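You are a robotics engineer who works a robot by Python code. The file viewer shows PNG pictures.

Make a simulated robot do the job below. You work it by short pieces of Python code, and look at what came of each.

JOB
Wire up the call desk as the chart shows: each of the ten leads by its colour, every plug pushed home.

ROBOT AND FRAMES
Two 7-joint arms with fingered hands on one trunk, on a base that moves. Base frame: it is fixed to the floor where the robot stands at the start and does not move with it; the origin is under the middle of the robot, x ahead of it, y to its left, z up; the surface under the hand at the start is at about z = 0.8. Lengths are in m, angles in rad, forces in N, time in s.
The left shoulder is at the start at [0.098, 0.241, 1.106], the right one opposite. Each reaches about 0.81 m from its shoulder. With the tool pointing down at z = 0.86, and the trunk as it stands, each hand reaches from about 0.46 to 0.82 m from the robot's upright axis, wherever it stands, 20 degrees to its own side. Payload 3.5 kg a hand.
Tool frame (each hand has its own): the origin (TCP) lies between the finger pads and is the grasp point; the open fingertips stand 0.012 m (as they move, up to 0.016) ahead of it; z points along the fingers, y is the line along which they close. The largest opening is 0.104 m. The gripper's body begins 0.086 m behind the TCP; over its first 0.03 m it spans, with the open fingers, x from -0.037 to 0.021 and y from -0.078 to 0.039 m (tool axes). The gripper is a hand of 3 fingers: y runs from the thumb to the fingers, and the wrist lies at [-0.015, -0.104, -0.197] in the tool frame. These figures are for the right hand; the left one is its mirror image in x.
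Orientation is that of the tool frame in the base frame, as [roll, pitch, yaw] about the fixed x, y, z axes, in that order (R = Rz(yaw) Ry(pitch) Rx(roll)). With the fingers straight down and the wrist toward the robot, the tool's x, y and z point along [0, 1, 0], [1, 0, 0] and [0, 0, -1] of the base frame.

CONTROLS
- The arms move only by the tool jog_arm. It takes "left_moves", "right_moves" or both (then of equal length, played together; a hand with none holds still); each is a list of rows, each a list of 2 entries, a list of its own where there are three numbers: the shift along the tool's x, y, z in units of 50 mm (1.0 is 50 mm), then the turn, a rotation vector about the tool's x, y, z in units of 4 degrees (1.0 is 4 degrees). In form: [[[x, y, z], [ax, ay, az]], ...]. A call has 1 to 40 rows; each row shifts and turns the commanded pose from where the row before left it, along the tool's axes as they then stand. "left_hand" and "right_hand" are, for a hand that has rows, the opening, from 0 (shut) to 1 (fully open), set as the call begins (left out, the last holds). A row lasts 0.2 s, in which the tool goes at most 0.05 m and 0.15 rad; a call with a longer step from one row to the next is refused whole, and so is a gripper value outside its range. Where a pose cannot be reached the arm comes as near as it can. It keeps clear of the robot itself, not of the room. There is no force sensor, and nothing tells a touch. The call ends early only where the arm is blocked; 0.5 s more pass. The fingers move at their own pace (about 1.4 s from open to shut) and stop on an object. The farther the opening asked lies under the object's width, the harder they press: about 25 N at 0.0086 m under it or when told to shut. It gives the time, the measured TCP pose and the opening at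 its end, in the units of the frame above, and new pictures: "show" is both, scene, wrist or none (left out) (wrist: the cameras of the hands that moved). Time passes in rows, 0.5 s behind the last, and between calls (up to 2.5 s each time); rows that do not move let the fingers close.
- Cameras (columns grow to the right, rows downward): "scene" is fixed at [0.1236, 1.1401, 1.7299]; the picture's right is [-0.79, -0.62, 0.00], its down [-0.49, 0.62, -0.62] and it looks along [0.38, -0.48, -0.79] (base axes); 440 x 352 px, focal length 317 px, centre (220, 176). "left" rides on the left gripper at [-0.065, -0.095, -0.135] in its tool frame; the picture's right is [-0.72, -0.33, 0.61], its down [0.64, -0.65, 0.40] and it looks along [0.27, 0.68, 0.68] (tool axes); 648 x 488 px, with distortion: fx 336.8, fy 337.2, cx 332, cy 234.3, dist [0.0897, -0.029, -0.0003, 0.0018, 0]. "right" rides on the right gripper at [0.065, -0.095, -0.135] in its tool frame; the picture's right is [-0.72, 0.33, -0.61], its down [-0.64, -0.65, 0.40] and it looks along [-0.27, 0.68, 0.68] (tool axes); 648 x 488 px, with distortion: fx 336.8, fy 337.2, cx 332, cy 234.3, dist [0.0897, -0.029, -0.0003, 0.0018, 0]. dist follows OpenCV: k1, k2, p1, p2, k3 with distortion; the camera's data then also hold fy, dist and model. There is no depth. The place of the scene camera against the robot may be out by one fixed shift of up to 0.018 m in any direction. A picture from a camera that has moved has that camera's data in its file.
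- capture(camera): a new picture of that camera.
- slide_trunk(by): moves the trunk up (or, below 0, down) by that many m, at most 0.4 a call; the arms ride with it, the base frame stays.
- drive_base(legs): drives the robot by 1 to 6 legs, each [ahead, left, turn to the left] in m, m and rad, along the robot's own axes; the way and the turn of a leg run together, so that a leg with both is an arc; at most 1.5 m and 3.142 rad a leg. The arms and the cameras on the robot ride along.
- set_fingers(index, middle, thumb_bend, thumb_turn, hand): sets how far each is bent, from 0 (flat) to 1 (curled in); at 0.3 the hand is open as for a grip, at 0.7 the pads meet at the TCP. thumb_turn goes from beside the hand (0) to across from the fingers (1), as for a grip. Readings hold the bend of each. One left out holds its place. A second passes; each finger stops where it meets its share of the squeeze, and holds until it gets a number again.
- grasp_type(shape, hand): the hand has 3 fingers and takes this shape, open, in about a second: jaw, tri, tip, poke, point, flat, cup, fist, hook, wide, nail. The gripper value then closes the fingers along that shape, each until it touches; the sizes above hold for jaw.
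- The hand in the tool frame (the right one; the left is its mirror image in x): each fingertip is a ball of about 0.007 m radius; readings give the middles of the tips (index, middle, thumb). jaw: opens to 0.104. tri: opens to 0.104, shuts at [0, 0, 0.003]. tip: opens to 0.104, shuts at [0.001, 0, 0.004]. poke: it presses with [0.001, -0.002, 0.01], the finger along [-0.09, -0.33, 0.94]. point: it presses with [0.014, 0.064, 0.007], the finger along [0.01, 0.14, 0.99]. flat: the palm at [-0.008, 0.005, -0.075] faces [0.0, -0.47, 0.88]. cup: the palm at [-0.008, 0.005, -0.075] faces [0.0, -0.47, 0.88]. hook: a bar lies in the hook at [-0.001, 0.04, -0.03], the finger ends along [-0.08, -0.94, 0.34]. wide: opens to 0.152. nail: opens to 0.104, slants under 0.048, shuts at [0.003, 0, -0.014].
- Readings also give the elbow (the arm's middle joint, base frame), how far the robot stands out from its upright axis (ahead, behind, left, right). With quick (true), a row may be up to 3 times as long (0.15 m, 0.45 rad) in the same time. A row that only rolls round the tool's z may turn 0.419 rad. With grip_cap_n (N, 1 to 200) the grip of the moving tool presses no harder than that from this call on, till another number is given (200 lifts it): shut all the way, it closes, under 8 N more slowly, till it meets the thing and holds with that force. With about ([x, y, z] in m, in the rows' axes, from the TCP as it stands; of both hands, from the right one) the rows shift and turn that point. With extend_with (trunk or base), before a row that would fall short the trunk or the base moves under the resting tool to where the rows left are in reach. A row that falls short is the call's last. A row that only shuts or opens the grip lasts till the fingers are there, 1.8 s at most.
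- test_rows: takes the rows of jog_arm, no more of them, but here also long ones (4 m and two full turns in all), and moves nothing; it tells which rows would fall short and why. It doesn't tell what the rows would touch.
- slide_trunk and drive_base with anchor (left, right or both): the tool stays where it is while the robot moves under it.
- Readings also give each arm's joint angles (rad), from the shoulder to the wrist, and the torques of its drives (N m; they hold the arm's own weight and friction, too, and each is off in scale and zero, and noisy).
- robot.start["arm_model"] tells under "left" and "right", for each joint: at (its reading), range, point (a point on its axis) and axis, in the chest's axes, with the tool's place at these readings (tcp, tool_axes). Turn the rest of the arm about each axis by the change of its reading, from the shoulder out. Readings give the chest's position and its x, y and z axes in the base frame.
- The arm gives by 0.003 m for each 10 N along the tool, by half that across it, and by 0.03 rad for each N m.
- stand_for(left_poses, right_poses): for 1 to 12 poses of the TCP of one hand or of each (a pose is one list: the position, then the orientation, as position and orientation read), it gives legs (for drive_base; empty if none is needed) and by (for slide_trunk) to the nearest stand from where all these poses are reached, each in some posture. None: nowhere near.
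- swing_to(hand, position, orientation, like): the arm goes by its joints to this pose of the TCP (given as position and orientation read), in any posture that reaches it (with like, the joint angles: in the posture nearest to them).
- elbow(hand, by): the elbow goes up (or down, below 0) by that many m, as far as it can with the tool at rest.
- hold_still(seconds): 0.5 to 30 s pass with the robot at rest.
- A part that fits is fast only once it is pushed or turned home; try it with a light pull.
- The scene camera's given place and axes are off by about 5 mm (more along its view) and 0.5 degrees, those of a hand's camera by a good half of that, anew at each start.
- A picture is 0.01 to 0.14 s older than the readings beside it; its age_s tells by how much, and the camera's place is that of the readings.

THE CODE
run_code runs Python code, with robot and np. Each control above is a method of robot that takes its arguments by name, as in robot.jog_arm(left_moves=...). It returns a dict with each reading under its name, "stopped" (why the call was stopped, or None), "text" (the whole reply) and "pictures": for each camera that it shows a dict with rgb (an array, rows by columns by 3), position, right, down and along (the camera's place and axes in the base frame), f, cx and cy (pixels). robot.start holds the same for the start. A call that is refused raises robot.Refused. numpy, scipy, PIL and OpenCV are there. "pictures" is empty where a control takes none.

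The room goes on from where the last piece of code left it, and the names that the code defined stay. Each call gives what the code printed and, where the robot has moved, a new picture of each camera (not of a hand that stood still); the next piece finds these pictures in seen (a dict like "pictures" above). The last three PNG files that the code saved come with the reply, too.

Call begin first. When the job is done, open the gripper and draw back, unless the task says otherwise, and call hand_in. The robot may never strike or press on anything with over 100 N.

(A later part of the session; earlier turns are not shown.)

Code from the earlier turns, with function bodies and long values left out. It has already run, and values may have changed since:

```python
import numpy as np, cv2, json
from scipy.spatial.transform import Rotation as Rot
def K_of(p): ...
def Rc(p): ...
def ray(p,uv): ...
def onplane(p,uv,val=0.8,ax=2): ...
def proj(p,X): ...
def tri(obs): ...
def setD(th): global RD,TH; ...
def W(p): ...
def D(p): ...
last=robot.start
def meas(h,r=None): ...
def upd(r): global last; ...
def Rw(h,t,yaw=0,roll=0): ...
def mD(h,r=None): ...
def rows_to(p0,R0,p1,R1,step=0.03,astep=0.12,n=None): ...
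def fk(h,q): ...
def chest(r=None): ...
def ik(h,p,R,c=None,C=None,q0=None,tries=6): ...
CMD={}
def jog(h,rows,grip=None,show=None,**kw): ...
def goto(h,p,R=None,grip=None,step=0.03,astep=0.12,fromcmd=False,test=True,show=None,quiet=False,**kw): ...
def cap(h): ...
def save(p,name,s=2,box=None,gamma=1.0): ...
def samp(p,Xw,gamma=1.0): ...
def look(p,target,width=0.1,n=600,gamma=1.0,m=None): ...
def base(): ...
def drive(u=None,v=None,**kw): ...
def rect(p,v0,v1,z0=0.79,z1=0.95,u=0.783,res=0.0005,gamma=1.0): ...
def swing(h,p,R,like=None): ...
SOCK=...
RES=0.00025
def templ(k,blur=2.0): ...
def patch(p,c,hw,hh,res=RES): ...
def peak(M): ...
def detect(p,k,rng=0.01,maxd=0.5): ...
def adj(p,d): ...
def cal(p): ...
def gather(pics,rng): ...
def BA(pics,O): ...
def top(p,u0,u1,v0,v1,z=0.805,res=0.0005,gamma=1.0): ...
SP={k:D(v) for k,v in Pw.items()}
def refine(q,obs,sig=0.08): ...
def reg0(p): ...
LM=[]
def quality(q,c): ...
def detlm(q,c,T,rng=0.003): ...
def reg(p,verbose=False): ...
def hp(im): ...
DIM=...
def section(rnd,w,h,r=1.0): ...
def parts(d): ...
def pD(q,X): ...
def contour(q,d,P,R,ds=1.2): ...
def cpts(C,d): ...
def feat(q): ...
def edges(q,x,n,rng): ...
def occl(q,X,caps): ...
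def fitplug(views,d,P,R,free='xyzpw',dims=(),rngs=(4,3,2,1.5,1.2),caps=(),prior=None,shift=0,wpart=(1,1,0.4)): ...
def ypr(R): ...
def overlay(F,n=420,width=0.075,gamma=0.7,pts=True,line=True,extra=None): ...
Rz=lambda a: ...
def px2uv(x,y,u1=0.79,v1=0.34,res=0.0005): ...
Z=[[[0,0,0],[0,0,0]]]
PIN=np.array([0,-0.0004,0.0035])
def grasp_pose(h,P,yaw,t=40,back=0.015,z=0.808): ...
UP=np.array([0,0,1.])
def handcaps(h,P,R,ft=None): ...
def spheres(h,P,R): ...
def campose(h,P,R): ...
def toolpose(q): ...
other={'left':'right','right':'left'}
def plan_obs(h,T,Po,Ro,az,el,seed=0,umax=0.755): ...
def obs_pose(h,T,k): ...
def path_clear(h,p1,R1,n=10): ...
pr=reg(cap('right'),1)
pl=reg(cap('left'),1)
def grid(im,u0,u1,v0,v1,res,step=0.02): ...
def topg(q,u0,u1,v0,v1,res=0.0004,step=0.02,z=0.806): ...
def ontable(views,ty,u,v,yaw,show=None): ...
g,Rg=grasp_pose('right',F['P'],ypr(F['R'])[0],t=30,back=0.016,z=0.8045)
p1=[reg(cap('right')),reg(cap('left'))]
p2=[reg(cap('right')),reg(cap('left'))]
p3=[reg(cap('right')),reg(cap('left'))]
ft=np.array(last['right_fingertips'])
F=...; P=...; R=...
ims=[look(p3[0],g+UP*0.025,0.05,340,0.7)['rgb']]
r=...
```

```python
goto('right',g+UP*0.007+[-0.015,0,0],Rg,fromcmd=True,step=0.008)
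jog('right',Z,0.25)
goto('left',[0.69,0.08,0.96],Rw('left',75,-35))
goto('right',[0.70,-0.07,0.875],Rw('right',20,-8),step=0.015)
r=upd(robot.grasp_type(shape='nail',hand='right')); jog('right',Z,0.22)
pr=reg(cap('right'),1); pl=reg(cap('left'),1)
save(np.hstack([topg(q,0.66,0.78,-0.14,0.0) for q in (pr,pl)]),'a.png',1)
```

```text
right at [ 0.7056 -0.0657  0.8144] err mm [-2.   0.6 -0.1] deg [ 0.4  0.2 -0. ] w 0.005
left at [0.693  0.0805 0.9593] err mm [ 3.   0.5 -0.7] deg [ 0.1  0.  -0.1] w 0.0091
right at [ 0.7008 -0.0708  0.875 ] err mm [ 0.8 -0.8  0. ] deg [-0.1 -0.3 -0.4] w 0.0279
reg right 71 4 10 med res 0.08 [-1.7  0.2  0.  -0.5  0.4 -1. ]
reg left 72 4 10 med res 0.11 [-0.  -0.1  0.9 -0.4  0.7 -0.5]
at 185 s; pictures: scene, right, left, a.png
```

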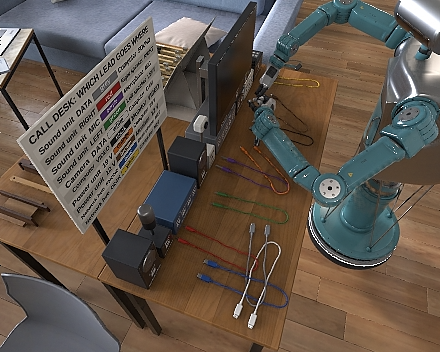

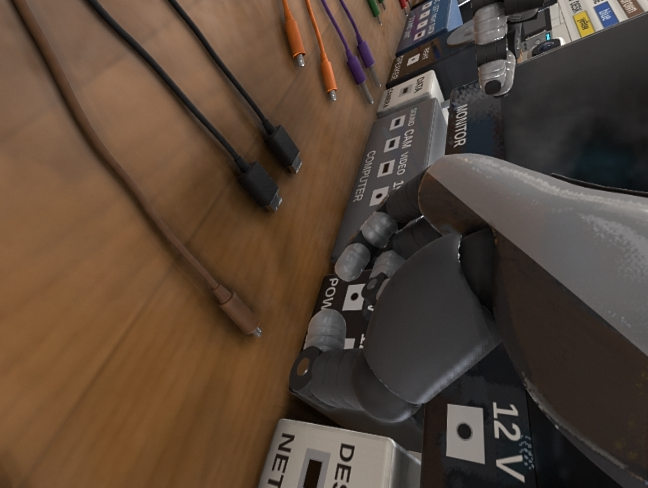

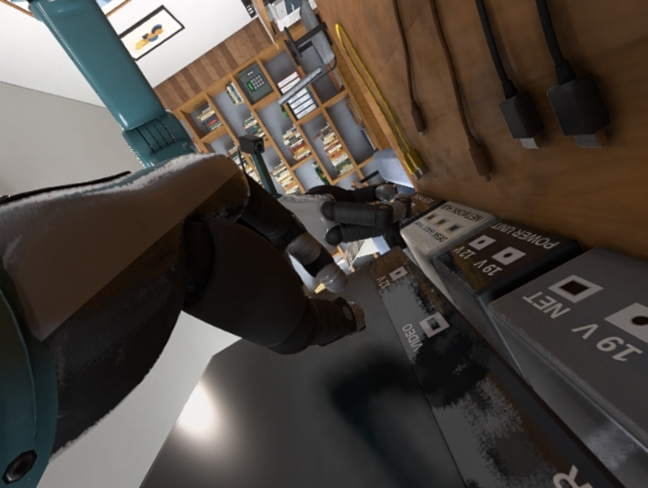

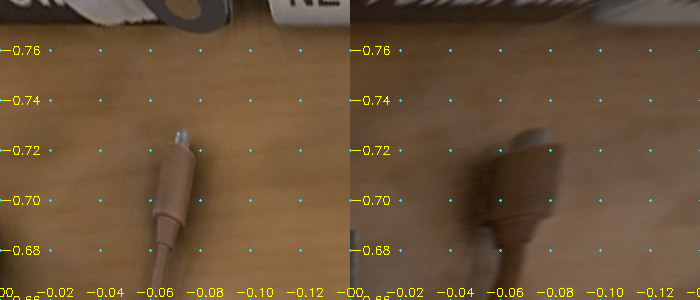

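```python
F=ontable([pr],'dc',0.720,-0.0715,-8)
PINS={'tip':np.array([0,-0.0004,0.0035]),'nail':np.array([0.0025,0,-0.015])}; ROLL={'tip':-2,'nail':-2.5}
def pin(h,sh): return PINS[sh]*([1,1,1] if h=='right' else [-1,1,1])
def grasp_pose(h,P,yaw,t=28,back=0.018,z=0.809,sh='nail'):
    R=Rw(h,t,yaw)@Rot.from_euler('x',ROLL[sh],degrees=True).as_matrix(); c=np.array(P)-Rz(yaw)[:,0]*back; c[2]=z
    return c-R@pin(h,sh),R
g,Rg=grasp_pose('right',F['P'],ypr(F['R'])[0],z=0.8092)
goto('right',g+UP*0.02,Rg,grip=0.2)
goto('left',[0.69,0.05,0.93],Rw('left',80,-35))
goto('right',g,Rg,fromcmd=True,step=0.007); print(last['right_fingertips'])
p1=[reg(cap('right')),reg(cap('left'))]
r=jog('right',Z,0.0,grip_cap_n=15); print(r['right_gripper_width'],r['right_fingertips'],r['right_bend'],mD('right')[0])
p2=[reg(cap('right')),reg(cap('left'))]
r=goto('right',g+UP*0.025,Rg,fromcmd=True,step=0.006); print(r['right_fingertips'])
p3=[reg(cap('right')),reg(cap('left'))]
r=upd(robot.hold_still(seconds=8)); print(r['right_gripper_width'],r['right_fingertips'])
p4=[reg(cap('right')),reg(cap('left'))]
for p in (p1,p2,p3): print(toolpose(p[0])[0],g)
c=g+Rg@pin('right','nail')
save(np.vstack([np.hstack([look(p[i],c+UP*dz,0.065,350,0.7)['rgb'] for p,dz in ((p1,0),(p2,0),(p3,0.025),(p4,0.025))]) for i in (0,1)]),'a.png',1)
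```

```text
dc [ 0.7186 -0.0719  0.806 ] [-9.7  0.   0. ] [0.12 0.05 0.21] 0.26
right at [ 0.7123 -0.0687  0.8178] err mm [2.2 1.  0.7] deg [0.2 0.4 0.2] w 0.0213
left at [0.6896 0.0507 0.9308] err mm [-0.4  0.7  0.8] deg [-0.   0.2  0.2] w 0.0091
right at [ 0.7123 -0.0697  0.7986] err mm [2.2 0.1 1.5] deg [0.2 0.4 0.2] w 0.0213
[[0.0033, 0.0173, -0.0127], [-0.0091, -0.0036, -0.0467], [0.0021, -0.0191, -0.015]]
0.0051 [[0.0028, 0.0091, -0.0131], [-0.01, -0.0027, -0.0533], [0.0028, -0.0128, -0.0151]] [0.75, 0.97, 0.5, 1.0] [ 0.712  -0.0697  0.7987]
right at [ 0.7112 -0.0678  0.8232] err mm [1.1 2.  1.1] deg [0.2 0.4 0.3] w 0.0047
[[0.0028, 0.0091, -0.0131], [-0.0087, -0.0031, -0.0572], [0.0028, -0.0128, -0.0151]]
0.0047 [[0.0028, 0.0091, -0.0131], [-0.0087, -0.0031, -0.0572], [0.0028, -0.0128, -0.0151]]
[ 0.7107 -0.0694  0.7982] [ 0.7101 -0.0698  0.7971]
[ 0.7105 -0.0694  0.7982] [ 0.7101 -0.0698  0.7971]
[ 0.7102 -0.069   0.823 ] [ 0.7101 -0.0698  0.7971]
at 199 s; pictures: scene, right, left, a.png
```

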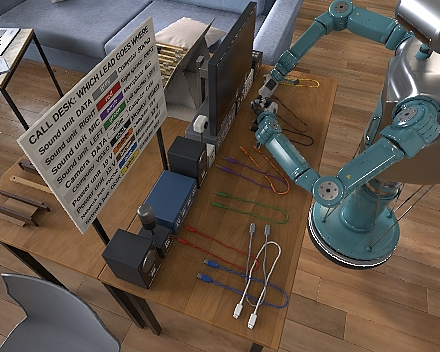

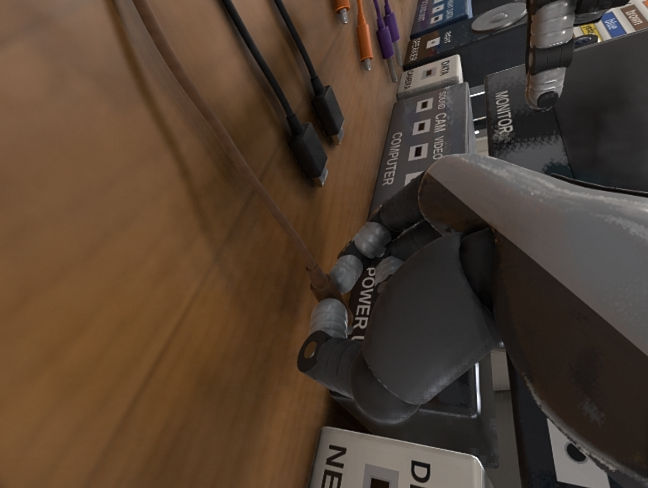

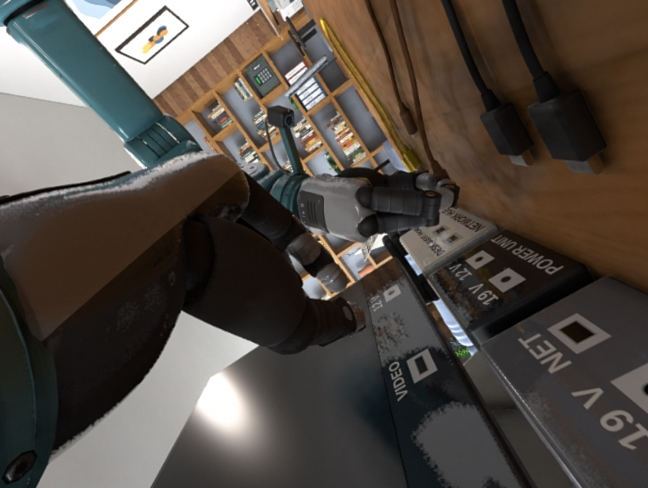

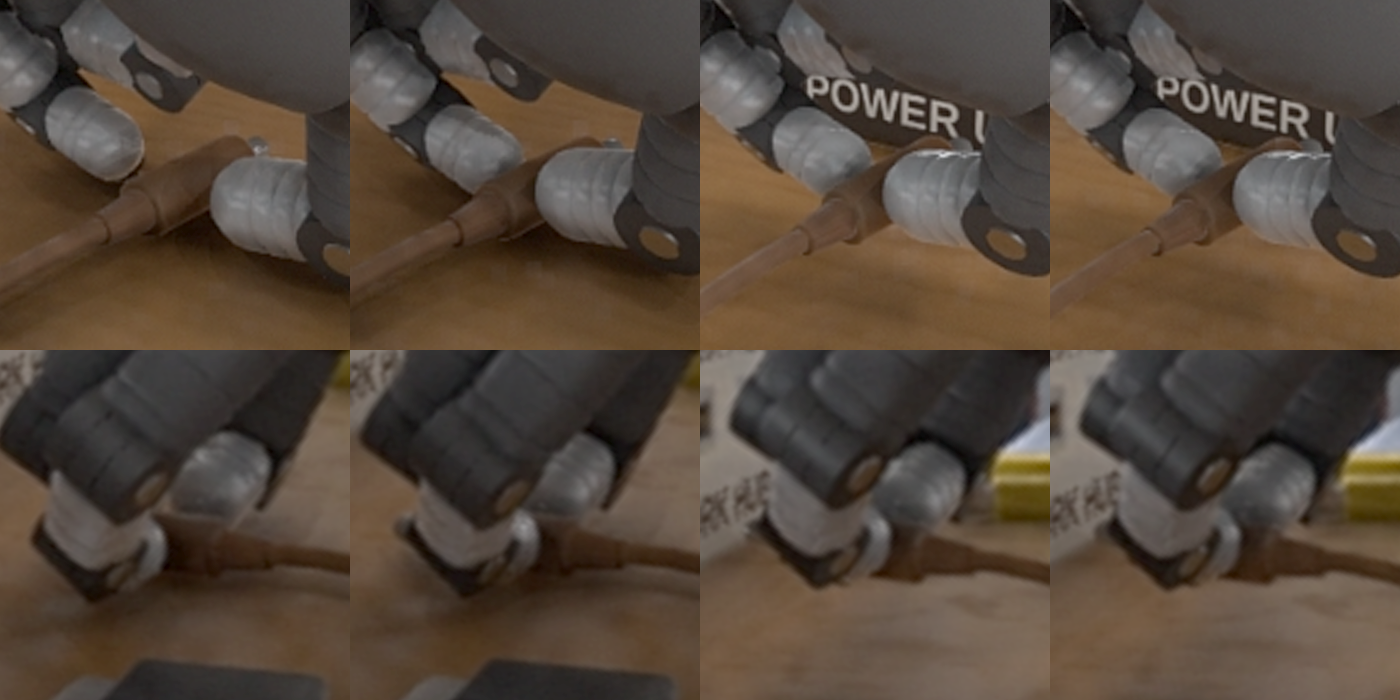

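```python
TM0={k:templ(k,0.3) for k in SOCK}
def aniso(q,c,T,sig=0.7):
    uv=pD(q,np.array([c,c+[0,-RES,0],c+[0,0,-RES]])); J=np.stack([uv[1]-uv[0],uv[2]-uv[0]],1); Si=J.T@J/sig**2
    xs,ys=np.meshgrid(np.arange(-20,21),np.arange(-20,21)); k=np.exp(-0.5*(Si[0,0]*xs*xs+2*Si[0,1]*xs*ys+Si[1,1]*ys*ys)).astype(np.float32)
    return cv2.filter2D(T,-1,k/k.sum(),borderType=cv2.BORDER_REPLICATE)
def findT(q,c,T,sig,rng,mincos=0.22,maxd=0.42):
    d=W(c)-q['position']; n=np.linalg.norm(d); cs=D(d)[0]/n
    if d@q['along']/n<0.6 or n>maxd or cs<mincos: return None
    uv=proj(q,W(c))
    if not(15<uv[0]<633 and 15<uv[1]<473): return None
    m=int(rng/RES/max(cs*1.6,0.4)); hh,hw=T.shape[0]//2,T.shape[1]//2
    pk=peak(cv2.matchTemplate(patch(q,c,hw+m,hh+m).astype(np.float32).mean(2),aniso(q,c,T,sig),cv2.TM_CCOEFF_NORMED))
    if pk is None: return None
    return proj(q,W(c+np.array([0,-(pk[0]-m)*RES,-(pk[1]-m)*RES]))),pk[2]
def reg(p,verbose=False):
    q=cal(p); obs=[]; nm=[]
    for k in SOCK:
        d=findT(q,SP[k],TM0[k],0.7,0.004)
        if d is not None and d[1]>0.91: obs.append((SP[k],d[0])); nm.append(k)
    for c,T in LM:
        d=findT(q,c,T,0.5,0.004)
        if d is not None and d[1]>0.88: obs.append((c,d[0]))
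    r=refine(q,obs); r['n']=len(obs); r['names']=nm
    if verbose: print('reg',p['h'],p['id'],nm,len(obs),'res',np.percentile(r['res'],[50,90]).round(2) if obs else None,(r['d']*1000).round(1) if obs else None)
    return r
goto('left',[0.69,0.08,1.0],Rw('left',55,-25))
T=SP['P_12']-[0.007,0,0]; Rg=Rw('right',28)@Rot.from_euler('x',-2.5,degrees=True).as_matrix()
gp=T-np.array([0.0086+0.017,0,-0.004])-Rg@pin('right','nail')
goto('right',gp-[0.02,0,0],Rg,step=0.012,astep=0.06)
goto('right',gp,Rg,fromcmd=True,step=0.007)
def observe(h,T,keys='BA',verbose=1):
    V=[]; o=other[h]
    for k in keys:
        P,R=obs_pose(o,T,k); pc=path_clear(o,P,R)
        assert pc[0]>0.008 and pc[1]<0.766,pc
        goto(o,P,R,quiet=True); V.append((reg(cap(h),verbose),reg(cap(o),verbose))); print(pc,toolpose(V[-1][0])[0],last[h+'_gripper_width'])
    return V
OBS={'A':np.array([-4.0,7.0,14.0,8.5,-4.0,0]),'B':np.array([-4.0,3.0,17.5,4.5,-3.6,0])}
V=observe('right',T)
save(np.hstack([look(q,T-[0.015,0,0],0.08,450,0.7)['rgb'] for q in (V[1][0],V[0][1],V[1][1])]),'a.png',1)
```

```text
left at [0.6882 0.0809 0.9991] err mm [-1.8  0.9 -0.9] deg [-0.  -0.1  0.2] w 0.0091
right at [ 0.7305 -0.0654  0.8315] err mm [-0.7 -1.4 -0.1] deg [-0.  -0.1 -0.2] w 0.0052
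right at [ 0.7513 -0.0658  0.8307] err mm [ 0.1 -1.8 -0.9] deg [-0.1 -0.1  0.2] w 0.0052
reg right 81 ['C_CAM', 'C_VIDEO', 'C_19'] 9 res [0.1  0.17] [-0.3  1.1  0.1  2.1  1.4  0.4]
reg left 82 ['P_19', 'P_12', 'H_DESK', 'M_VIDEO', 'M_12'] 11 res [0.14 0.3 ] [-1.5  1.   0.3  1.9 -0.9 -1.7]
(np.float64(0.052), np.float64(0.75), np.float64(0.982)) [ 0.7506 -0.0658  0.8312] 0.005
reg right 83 ['C_CAM', 'C_VIDEO', 'C_19'] 9 res [0.07 0.16] [-0.1  0.8  0.3  2.   1.2  0.5]
reg left 84 ['P_19', 'P_12', 'M_VIDEO', 'M_12'] 8 res [0.11 0.32] [ 0.3  0.3  0.7 -2.2 -3.  -2.5]
(np.float64(0.052), np.float64(0.75), np.float64(0.897)) [ 0.7505 -0.0654  0.8312] 0.005
at 206 s; pictures: scene, right, left, a.png
```

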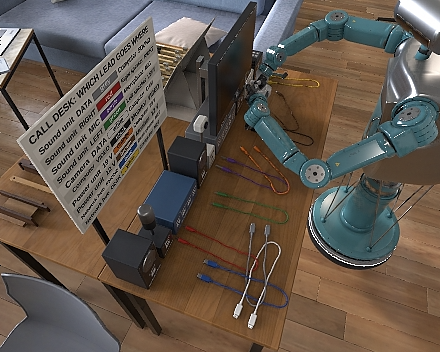

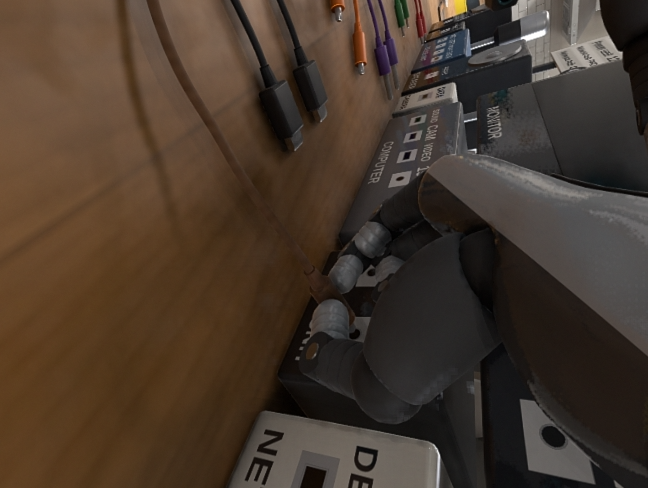

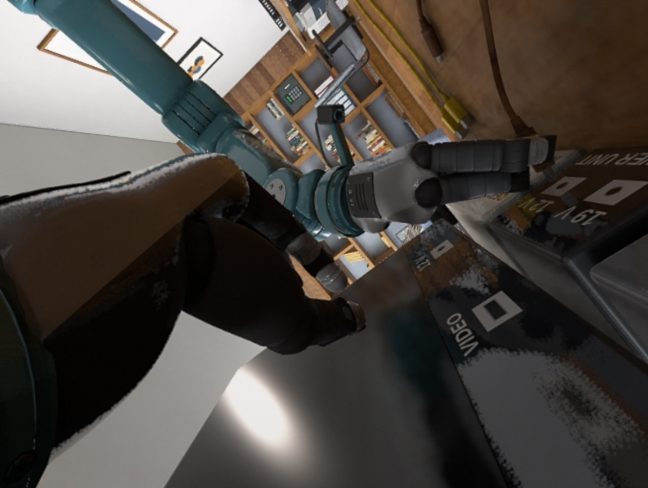

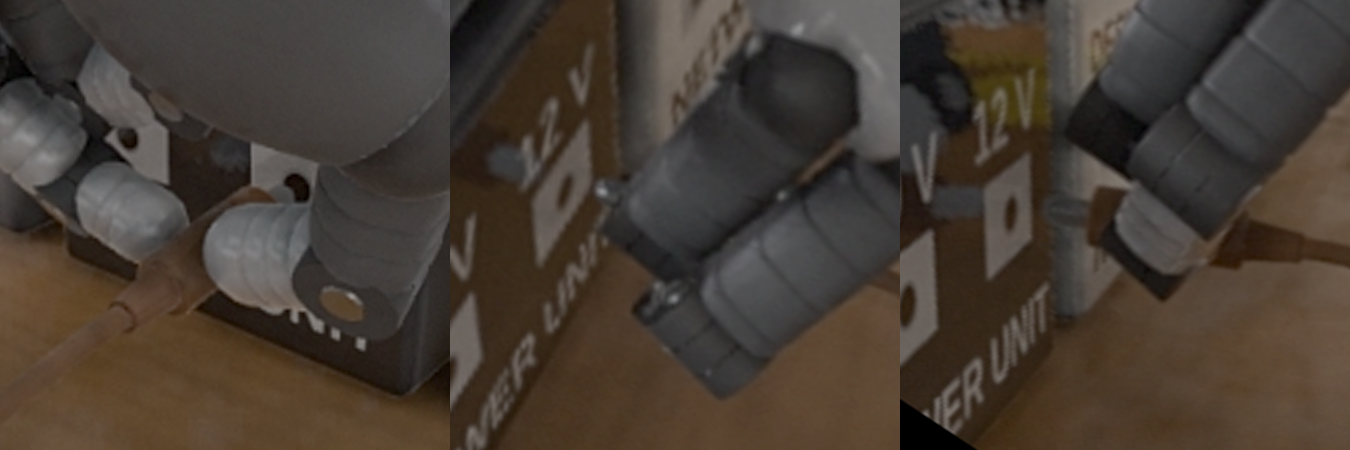

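```python
def handcaps(h,P,R,ft=None,sh='nail'):
    ft=np.array(ft if ft is not None else last[h+'_fingertips']); m=np.array([1,1,1] if h=='right' else [-1,1,1]); caps=[]
    I,T=ft[0]*m,ft[2]*m
    def seg(a,b,r0,r1):
        n=int(np.linalg.norm(b-a)/0.003)+2
        for s in np.linspace(0,1,n): caps.append((P+R@((a+(b-a)*s)*m),r0+(r1-r0)*s))
    if sh=='nail':
        I1=I+[0.001,0.019,-0.006]; I2=I1+[0.002,0.014,-0.02]; T1=T+[0,-0.021,-0.0065]; T2=T1+[0,-0.004,-0.032]
    else:
        I1=I+[0.001,0.015,-0.012]; I2=I1+[0.002,0.013,-0.02]; T1=T+[0,-0.017,-0.014]; T2=T1+[0,-0.006,-0.032]
    seg(I,I1,.0078,.009); seg(I1,I2,.009,.0105); seg(I2,np.array([.01,.033,-.085]),.0105,.011)
    seg(T,T1,.0082,.0095); seg(T1,T2,.0095,.012); seg(T2+[0,.004,-.003],np.array([0,-.025,-.085]),.015,.018)
    seg(np.array([-.014,.024,-.034]),np.array([-.016,.033,-.085]),.012,.011); seg(np.array([-.014,.024,-.034]),np.array([-.01,0,-.038]),.010,.009)
    return caps
def coarse(views,d,P,R,caps,sig=(2.5,1.2,1.2,0,3,4),N=6000,piv=0.016):
    """random search over small pose changes (plug frame: mm, deg) on edge strength"""
    rs=np.random.RandomState(1); sig=np.array(sig,float)
    def mv(e):
        R2=R@Rot.from_rotvec(e[3:],degrees=True).as_matrix(); return P-R[:,0]*piv+R@e[:3]/1000+R2[:,0]*piv,R2
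    Gs=[];Js=[]
    for q in views:
        C=contour(q,d,P,R); L=cpts(C,d); X=L@R.T+P; ok=~occl(q,X,caps); C=C[ok];L=L[ok]; x=pD(q,X[ok]); n=C[:,4:6]
        J=np.stack([((pD(q,L@mv(e)[1].T+mv(e)[0])-x)*n).sum(1) for e in np.eye(6)],1)
        s=np.arange(-16,16.01,0.25); U=x[:,None]+n[:,None]*s[None,:,None]
        pr=cv2.remap(feat(q),U[...,0].astype(np.float32),U[...,1].astype(np.float32),cv2.INTER_CUBIC)
        g=np.zeros(pr.shape[:2]); g[:,3:-3]=np.linalg.norm(pr[:,6:]-pr[:,:-6],axis=2)
        Gs.append(np.tanh(g/0.3)*np.where(C[:,0]==2,0.6,1)[:,None]*np.where(abs(J[:,0])>0.7,2,1)[:,None]); Js.append(J)
    G=np.vstack(Gs);J=np.vstack(Js); mu=np.zeros(6); sg=sig.copy(); ii=np.arange(len(G))
    for it in range(6):
        E=mu+rs.randn(N,6)*sg; k=np.clip(np.round((E@J.T+16)*4).astype(int),0,128)
        sc=G[ii[None],k].sum(1)-1.0*((E/np.maximum(sig,1e-6))**2).sum(1); b=np.argsort(-sc)[:N//60]
        mu=E[b[0]] if it>1 else E[b].mean(0); sg=E[b].std(0)*1.2
    return mv(E[b[0]])
def rebase(V):
    """views of the observer, moved as if the holding hand had stood as in the last pair"""
    return [V[-1][0]]+[b for a,b in V]
def inhand(h,views,ty,P0=None,R0=None,back=0.017,sh='nail',t=28,drop=0.004,docoarse=True,shift=0.1):
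    P,R=toolpose(views[0]); ft=np.array(last[h+'_fingertips']); c=P+R@(ft[0]+ft[2])/2; d=DIM[ty]
    caps=handcaps(h,P,R,ft,sh)
    if P0 is None:
        R0=R@(Rw(h,t)@Rot.from_euler('x',ROLL[sh],degrees=True).as_matrix()).T; P0=c+R0@[back,0,-drop]
    if docoarse:
        sig=(2.5,1.2,1.2,0 if d['round'] else 3,3,4)
        P0,R0=coarse(views,d,P0,R0,caps,sig); P0,R0=coarse(views,d,P0,R0,caps,np.array(sig)*0.5)
    F=fitplug(views,d,P0,R0,free='xyzpw' if d['round'] else 'xyzrpw',caps=caps,rngs=(2,1.5,1.2,1.2),shift=shift)
    F['tool']=(P,R); F['tip']=F['P']+F['R'][:,0]*d['pl']/1000; F['caps']=caps
    print('tip',F['tip'],'ypr',ypr(F['R']),'sd',F['sd'].round(2),'pinch in plug',(F['R'].T@(c-F['P'])*1000).round(1),'med',round(F['med'],2))
    return F
for vs in (rebase(V),[V[1][0],V[1][1]],[V[0][0],V[1][1]]):
    F=inhand('right',vs,'dc'); print((F['tip']-SP['P_12'])*1000)
F=inhand('right',rebase(V),'dc')
save(overlay(F,460,0.06,extra=SP['P_12']),'a.png',1)
```

```text
tip [ 0.7674 -0.0667  0.8406] ypr [ 3.4 -4.7 -0. ] sd [0.09 0.12 0.08 0.22 0.32] pinch in plug [-16.9   0.5   3.8] med 0.15
[-7.195  -1.9917  0.9277]
tip [ 0.7674 -0.0669  0.8405] ypr [ 2.8 -4.4  0. ] sd [0.11 0.14 0.09 0.24 0.41] pinch in plug [-17.    0.4   3.7] med 0.15
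[-7.1523 -2.1851  0.849 ]
tip [ 0.7677 -0.0695  0.8394] ypr [-1.5 -2.8  0.2] sd [0.09 0.2  0.09 0.27 0.55] pinch in plug [-17.3   0.8   4.1] med 0.14
[-6.8348 -4.8389 -0.2071]
tip [ 0.7674 -0.0667  0.8406] ypr [ 3.4 -4.7 -0. ] sd [0.09 0.12 0.08 0.22 0.32] pinch in plug [-16.9   0.5   3.8] med 0.15
at 206 s; pictures: a.png
```

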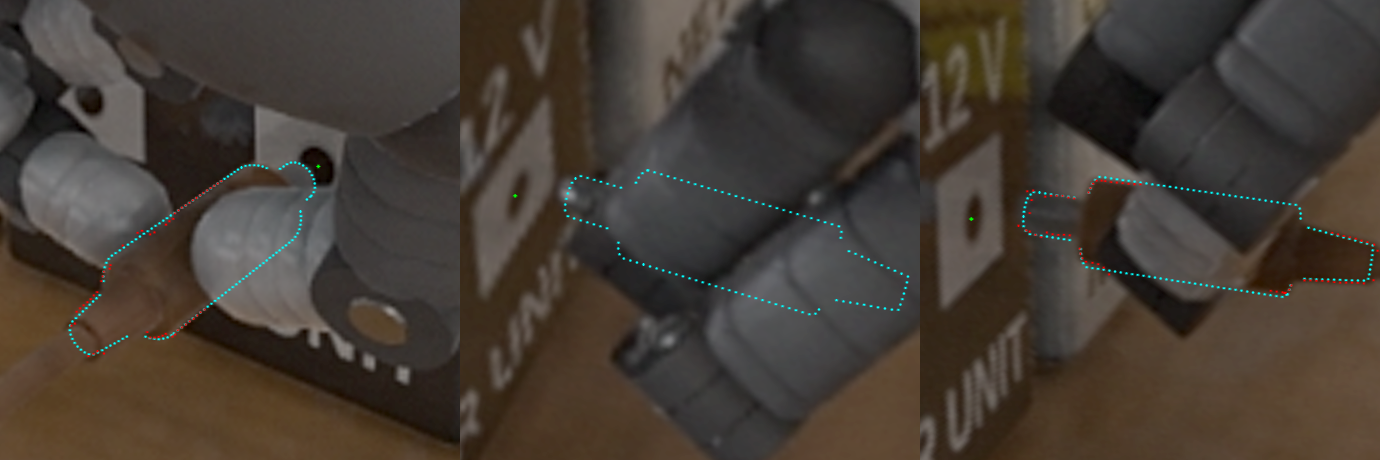

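```python
def showcaps(q,T,caps,n=600,width=0.07):
    v=look(q,T,width,n,0.7); im=v['rgb'].copy(); m=np.zeros((n,n),np.uint8)
    for c,r in caps:
        uv=pD(v,c); dist=np.linalg.norm(W(c)-v['position']); cv2.circle(m,(int(uv[0]),int(uv[1])),int(r/dist*v['f']),1,-1)
    cs,_=cv2.findContours(m,cv2.RETR_LIST,cv2.CHAIN_APPROX_NONE); cv2.drawContours(im,cs,-1,(255,255,0),1)
    P,R=F['tool']
    for c in np.array(last['right_fingertips'])[[0,2]]: cv2.circle(im,tuple(pD(v,P+R@c).astype(int)),2,(255,0,0),-1)
    return im
print(last['right_fingertips'])
save(np.hstack([showcaps(q,F['P']-[0.01,0,0],F['caps'],650) for q in (V[1][0],V[1][1])]),'a.png',1)
```

```text
[[0.0028, 0.0091, -0.0131], [-0.0087, -0.0018, -0.0578], [0.0024, -0.0124, -0.015]]
at 206 s; pictures: a.png
```

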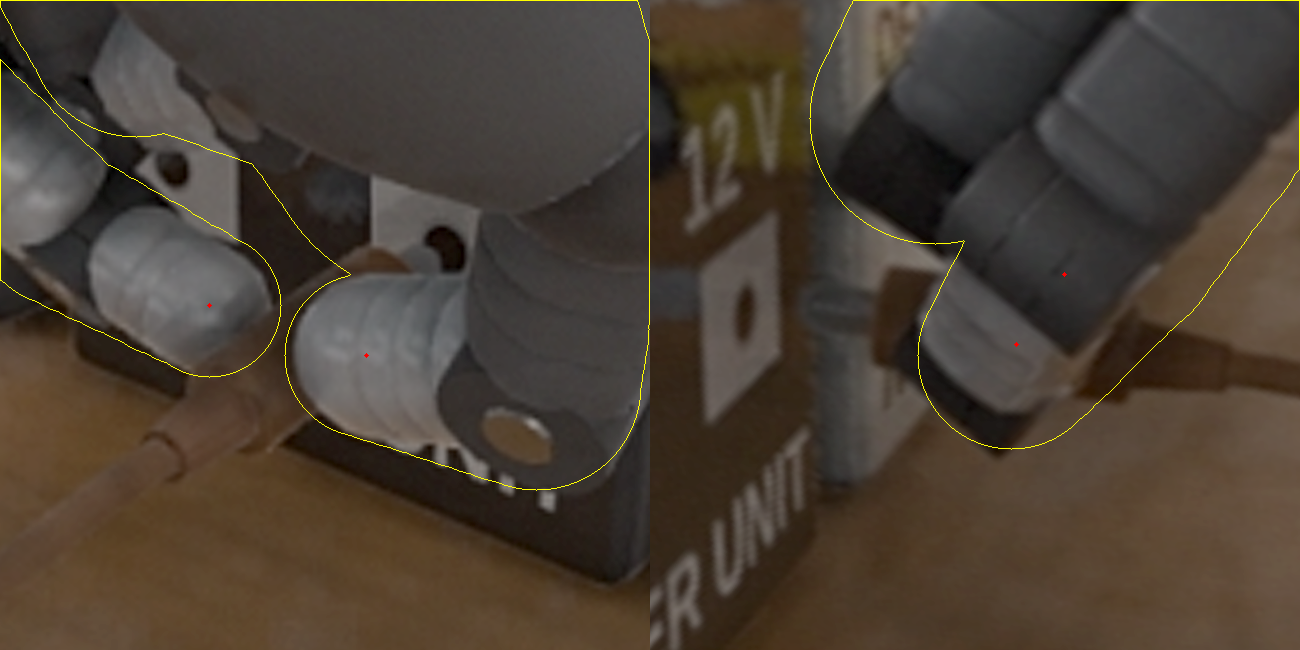

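```python
def handcaps(h,P,R,ft=None,sh='nail'):
    ft=np.array(ft if ft is not None else last[h+'_fingertips']); m=np.array([1,1,1] if h=='right' else [-1,1,1]); caps=[]
    I,T=ft[0]*m,ft[2]*m
    def seg(a,b,r0,r1):
        n=int(np.linalg.norm(b-a)/0.003)+2
        for s in np.linspace(0,1,n): caps.append((P+R@((a+(b-a)*s)*m),r0+(r1-r0)*s))
    if sh=='nail':
        I1=I+[0.000,0.019,-0.005]; I2=I1+[0.002,0.014,-0.02]; T1=T+[0,-0.021,-0.0065]; T2=T1+[0,-0.004,-0.032]
    else:
        I1=I+[0.001,0.015,-0.012]; I2=I1+[0.002,0.013,-0.02]; T1=T+[0,-0.017,-0.014]; T2=T1+[0,-0.006,-0.032]
    seg(I,I1,.0078,.0098); seg(I1,I2,.009,.0100); seg(I2,np.array([.01,.033,-.085]),.0100,.011)
    seg(T,T1,.0084,.0095); seg(T1,T2,.0088,.0095); seg(T2+[-.002,.004,-.010],np.array([-.002,-.025,-.088]),.012,.015)
    seg(np.array([-.013,.024,-.036]),np.array([-.016,.033,-.085]),.011,.011); seg(np.array([-.013,.024,-.036]),np.array([-.01,0,-.040]),.010,.009)
    return caps
def plugcaps(d,P,R):
    c=[(P+R[:,0]*s,max(d['w'],d['h'])/2000*1.08+0.0005) for s in np.arange(-d['L']/1000-0.005,-0.002,0.002)]
    c+=[(P+R@[-0.002,a*(d['w']/2000-.002),b*(d['h']/2000-.002)],0.0035) for a,b in ((1,0),(-1,0),(0,1),(0,-1),(.8,.8),(.8,-.8),(-.8,.8),(-.8,-.8))]
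    k=max(0,d['pw']-d['ph'])/2000
    return c+[(P+R@[s,a,0],d['ph']/2000*(1 if d['round'] else 1.3)+0.0008) for s in np.arange(0,d['pl']/1000,0.0015) for a in np.linspace(-k,k,1 if d['round'] else 5)]
def plate_masked(q,k,caps,rng=0.0015):
    c=SP[k]; T=aniso(q,c,TM0[k]); hh,hw=46,60; m=int(rng/RES*2)
    vs,zs=np.meshgrid(c[1]-(np.arange(121)-hw)*RES,c[2]-(np.arange(93)-hh)*RES); X=np.stack([np.full_like(vs,c[0]),vs,zs],-1).reshape(-1,3)
    M=(~occl(q,X,[(a,r+0.0006) for a,r in caps])).reshape(93,121).astype(np.float32)
    if M.mean()<0.12: return None
    S_=cv2.matchTemplate(patch(q,c,hw+m,hh+m).astype(np.float32).mean(2),T,cv2.TM_CCOEFF_NORMED,mask=M); pk=peak(np.nan_to_num(S_))
    if pk is None: return None
    dx=np.array([0,-(pk[0]-m)*RES,-(pk[1]-m)*RES]); return pD(q,c+dx),pk[2],dx,M.mean()
def retarget(q,k,caps,verbose=1):
    d=plate_masked(q,k,caps)
    if verbose: print(' plate',q['h'],None if d is None else (round(float(d[1]),2),(d[2]*1000).round(2),round(float(d[3]),2)))
    if d is None or d[1]<0.88 or np.linalg.norm(d[0]-pD(q,SP[k]))>2.5: return q
    o,v=ray(q,d[0]); X=W(SP[k]); r=dict(q); r['position']=q['position']+(X-(o+v*((X-o)@v))); return r
for own in (V[1][0],V[0][0]):
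    vs=[own,V[1][1]]; F=inhand('right',vs,'dc'); print((F['tip']-SP['P_12'])*1000)
    cp=F['caps']+plugcaps(F['d'],F['P'],F['R']); vs=[retarget(q,'P_12',cp) for q in vs]
    F=inhand('right',vs,'dc',F['P'],F['R'],docoarse=False,shift=0); print((F['tip']-SP['P_12'])*1000)
save(np.vstack([overlay(F,650,0.06,extra=SP['P_12']),np.hstack([showcaps(q,F['P']-[0.01,0,0],cp,650)[100:500] for q in vs])]),'a.png',1)
```

```text
tip [ 0.7673 -0.0667  0.8405] ypr [ 3.4 -4.5 -0. ] sd [0.08 0.11 0.07 0.2  0.3 ] pinch in plug [-16.9   0.4   3.7] med 0.15
[-7.2238 -1.985   0.8885]
 plate right None
 plate left (0.96, array([ 0.  , -0.13, -0.04]), 0.99)
tip [ 0.7674 -0.0665  0.8405] ypr [ 3.7 -4.6 -0. ] sd [0.07 0.08 0.05 0.19 0.26] pinch in plug [-17.    0.4   3.8] med 0.15
[-7.1746 -1.79    0.8557]
tip [ 0.7674 -0.0667  0.8405] ypr [ 3.9 -4.7 -0.1] sd [0.09 0.1  0.06 0.2  0.26] pinch in plug [-16.9   0.4   3.9] med 0.14
[-7.1217 -1.9957  0.8388]
 plate right None
 plate left (0.96, array([ 0.  , -0.13, -0.04]), 0.99)
tip [ 0.7675 -0.0666  0.8405] ypr [ 4.  -4.7 -0.1] sd [0.06 0.07 0.05 0.19 0.25] pinch in plug [-17.    0.3   3.9] med 0.13
[-7.0688 -1.9398  0.8045]
at 206 s; pictures: a.png
```

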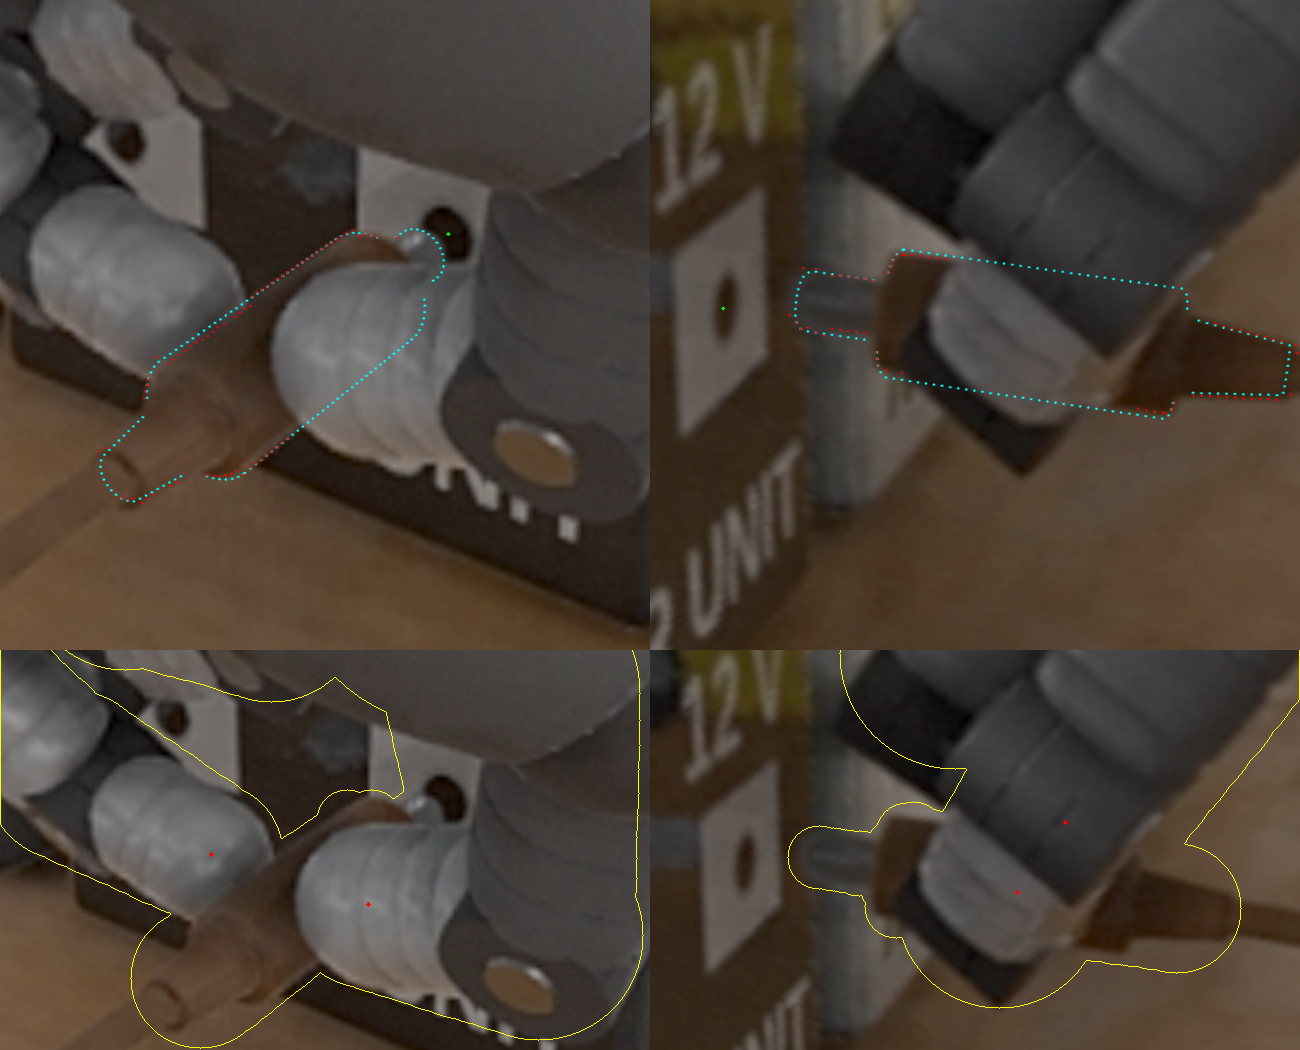

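```python
v=look(vs[0],F['P']-[0.01,0,0],0.07,650); P,R=F['tool']; T_=np.array(last['right_fingertips'])[2]; TH_CAPS=[]
for x,y,r,dep in ((555,310,92,.14),(562,260,94,.133),(572,200,100,.126),(440,20,175,.112),(370,-5,195,.11),(300,-30,200,.108),(200,-80,210,.105)):
    o,dv=ray(v,(x,y)); TH_CAPS.append((R.T@(D(o+dv*dep)-P)-T_,r/v['f']*dep))
print([(a.round(3),round(b,4)) for a,b in TH_CAPS])
def handcaps(h,P,R,ft=None,sh='nail'):
    ft=np.array(ft if ft is not None else last[h+'_fingertips']); m=np.array([1,1,1] if h=='right' else [-1,1,1]); caps=[]
    I,T=ft[0]*m,ft[2]*m
    def seg(a,b,r0,r1):
        n=int(np.linalg.norm(b-a)/0.003)+2
        for s in np.linspace(0,1,n): caps.append((P+R@((a+(b-a)*s)*m),r0+(r1-r0)*s))
    if sh=='nail':
        I1=I+[0.000,0.019,-0.005]; I2=I1+[0.002,0.014,-0.02]; T1=T+[0,-0.021,-0.0065]
        for a,r in TH_CAPS: caps.append((P+R@((T+a)*m),r+0.0003))
    else:
        I1=I+[0.001,0.015,-0.012]; I2=I1+[0.002,0.013,-0.02]; T1=T+[0,-0.017,-0.014]; seg(T1,T1+[0,-0.006,-0.032],.0095,.012)
    seg(I,I1,.0078,.0098); seg(I1,I2,.009,.0100); seg(I2,np.array([.01,.033,-.085]),.0100,.011); seg(T,T1,.0084,.0092)
    seg(np.array([-.013,.024,-.036]),np.array([-.016,.033,-.085]),.011,.011); seg(np.array([-.013,.024,-.036]),np.array([-.01,0,-.040]),.010,.009)
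    return caps
HOLD={}
def measure(h,k,views=None,first=False,show='a.png',verbose=1,**kw):
    ty=SOCK[k][2]
    vs=views or [reg(cap(h)),reg(cap(other[h]))]
    if first or h not in HOLD: F=inhand(h,vs,ty,**kw)
    else:
        P,R=toolpose(vs[0]); F=inhand(h,vs,ty,P+R@HOLD[h][0],R@HOLD[h][1],docoarse=False,shift=0.3,sh=kw.get('sh','nail'))
    cp=F['caps']+plugcaps(F['d'],F['P'],F['R']); vs=[retarget(q,k,cp,verbose) for q in vs]
    F=inhand(h,vs,ty,F['P'],F['R'],docoarse=False,shift=0,sh=kw.get('sh','nail'))
    P,R=F['tool']; HOLD[h]=(R.T@(F['P']-P),R.T@F['R']); F['h']=h; F['k']=k
    print('==> tip - socket (mm)',((F['tip']-SP[k])*1000).round(2),'ypr',ypr(F['R']),'n',[q['n'] for q in vs])
    if show: save(overlay(F,560 if len(vs)<3 else 460,0.06,extra=SP[k])[60:-60],show,1)
    return F
def correct(F,gap=0.004,rot=True,gain=1.0):
    h,k=F['h'],F['k']; Pc,Rc_=CMD[h]
    if F['d']['round']:
        a=np.cross(F['R'][:,0],[1,0,0]); dR=Rot.from_rotvec(a).as_matrix()
    else: dR=F['R'].T
    if not rot: dR=np.eye(3)
    P,R=F['tool']; goal=SP[k]-[gap,0,0]; P2=goal+dR@(P-F['tip'])
    goto(h,Pc+(P2-P)*gain,dR@Rc_,fromcmd=True,step=0.004,astep=0.03,quiet=True)
F=measure('right','P_12',[V[1][0],V[1][1]],first=True,show=None)
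correct(F)
F=measure('right','P_12')
```

```text
[(array([-0.005, -0.021, -0.011]), np.float64(0.0082)), (array([-0.005, -0.023, -0.019]), np.float64(0.008)), (array([-0.005, -0.025, -0.028]), np.float64(0.008)), (array([-0.001, -0.021, -0.048]), np.float64(0.0125)), (array([ 0.002, -0.017, -0.052]), np.float64(0.0137)), (array([ 0.005, -0.015, -0.056]), np.float64(0.0138)), (array([ 0.008, -0.011, -0.062]), np.float64(0.014))]
tip [ 0.7673 -0.0669  0.8408] ypr [ 3.3 -4.9  0.1] sd [0.09 0.1  0.07 0.19 0.25] pinch in plug [-16.9   0.6   3.7] med 0.15
 plate right None
 plate left (0.96, array([ 0.  , -0.13, -0.04]), 0.99)
tip [ 0.7673 -0.0669  0.8408] ypr [ 3.1 -5.   0.1] sd [0.07 0.08 0.06 0.19 0.25] pinch in plug [-16.9   0.6   3.7] med 0.17
==> tip - socket (mm) [-7.23 -2.21  1.17] ypr [ 3.1 -5.   0.1] n [9, 8]
tip [ 0.7706 -0.0639  0.8396] ypr [ 0.7 -0.   0.1] sd [0.2  0.18 0.15 0.17 0.25] pinch in plug [-17.7   0.3   4. ] med 0.13
 plate right None
 plate left (0.95, array([ 0.  , -0.08, -0.  ]), 0.85)
tip [ 0.7704 -0.064   0.8396] ypr [ 0.7 -0.2  0.1] sd [0.09 0.06 0.04 0.17 0.24] pinch in plug [-17.6   0.3   4. ] med 0.14
==> tip - socket (mm) [-4.12  0.7  -0.04] ypr [ 0.7 -0.2  0.1] n [12, 7]
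at 208 s; pictures: scene, right, a.png
```

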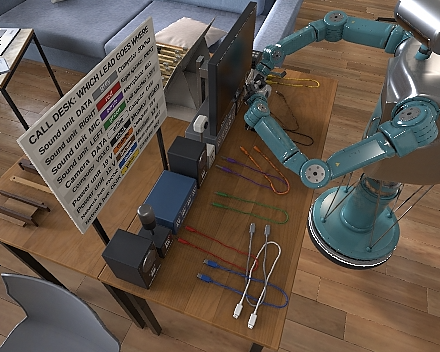

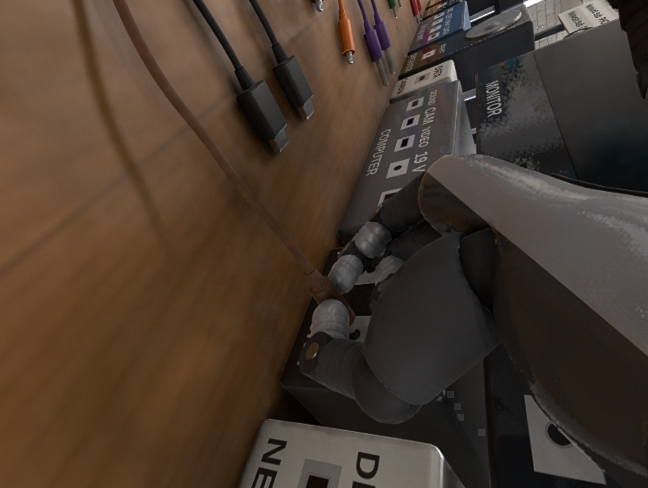

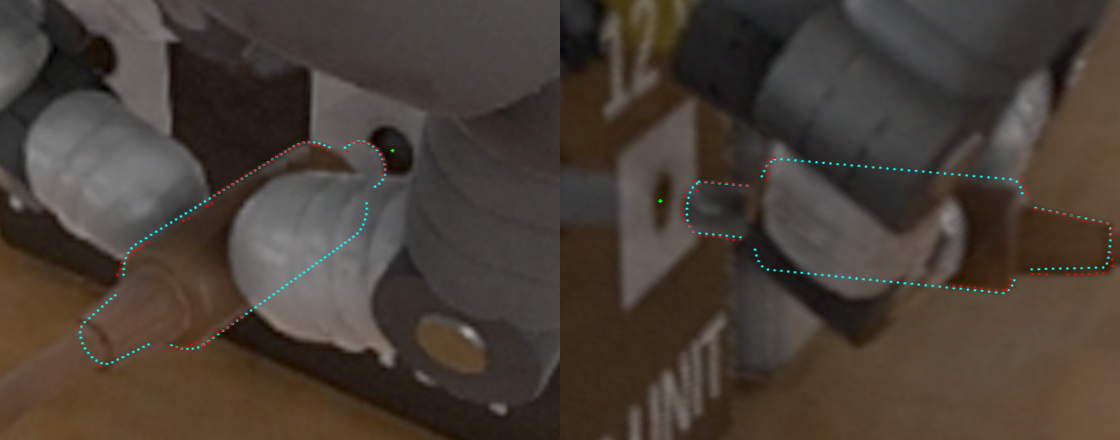

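```python
def nudge(h,d,step=0.002,**kw):
    return goto(h,CMD[h][0]+np.array(d)/1000,CMD[h][1],fromcmd=True,step=step,quiet=True,test=False,**kw)
q=reg(cap('right')); cp=F['caps']+plugcaps(F['d'],F['P'],F['R']); c=SP['P_12']
vs_,zs_=np.meshgrid(c[1]-(np.arange(121)-60)*RES,c[2]-(np.arange(93)-46)*RES); X=np.stack([np.full_like(vs_,c[0]),vs_,zs_],-1).reshape(-1,3)
M=(~occl(q,X,[(a,r+0.0006) for a,r in cp])).reshape(93,121); print(M.mean())
im=patch(q,c,60,46); save(np.hstack([im,(im*M[...,None]).astype(np.uint8)]),'b.png',3,gamma=0.7)
nudge('right',[0,-0.6,0]); t0_=np.array(last['right_joint torques'])
nudge('right',[8,0,0]); print(np.array(last['right_joint torques'])-t0_)
F=measure('right','P_12'); print('tool - cmd',(F['tool'][0]-CMD['right'][0])*1000)
```

```text
0.07411356971474274
[ 1.48 -0.14  0.03 -0.4  -0.16  0.44 -0.08]
tip [ 0.7788 -0.0655  0.8392] ypr [ 0.3 -0.3  0. ] sd [0.19 0.21 0.17 0.22 0.33] pinch in plug [-19.   -0.4   3.4] med 0.07
 plate right (0.97, array([ 0.  , -0.14,  0.46]), 0.13)
 plate left (0.83, array([ 0.  ,  0.36, -0.38]), 0.68)
tip [ 0.7789 -0.066   0.8392] ypr [-0.1 -0.2  0. ] sd [0.1  0.11 0.06 0.23 0.36] pinch in plug [-19.3  -0.1   3.1] med 0.08
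==> tip - socket (mm) [ 4.38 -1.26 -0.49] ypr [-0.1 -0.2  0. ] n [12, 5]
tool - cmd [-1.331  -1.8672 -0.7966]
at 210 s; pictures: scene, right, b.png, a.png
```

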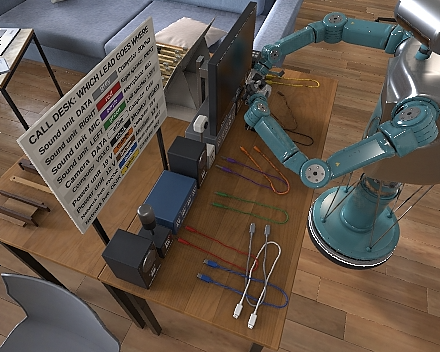

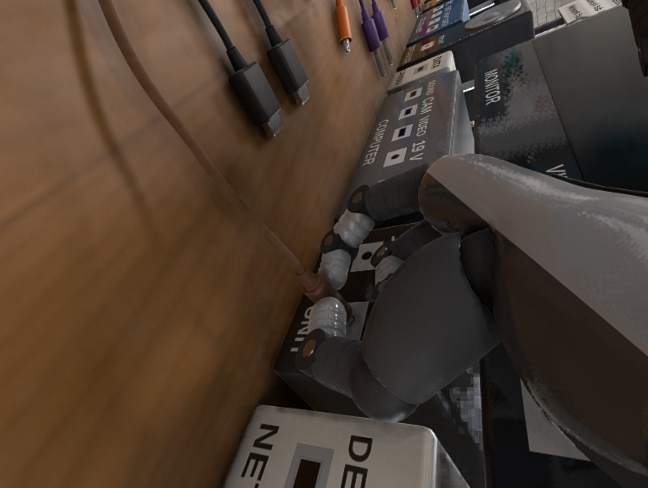

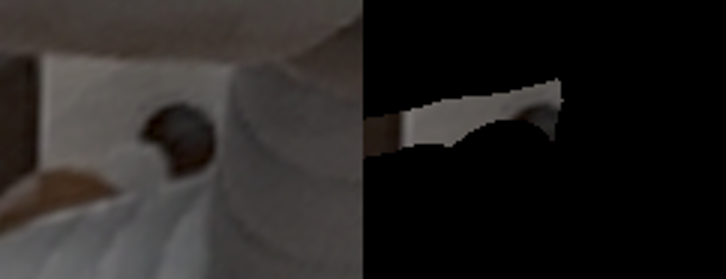

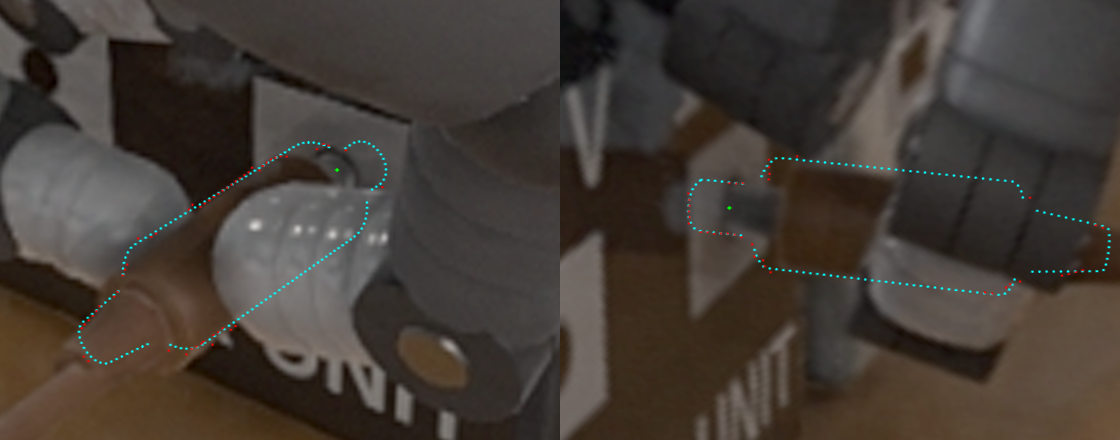

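```python
print(last['right_gripper_width'],last['right_fingertips'],last['right_bend'])
vs=F['views']
save(np.hstack([look(q,SP['P_12']-[0.025,0,-0.015],0.12,650,0.6)['rgb'] for q in vs]),'a.png',1)
```

```text
0.0049 [[0.0052, 0.0079, -0.013], [-0.0087, -0.0018, -0.0578], [0.0031, -0.013, -0.0149]] [0.75, 1.0, 0.5, 1.0]
at 210 s; pictures: a.png
```

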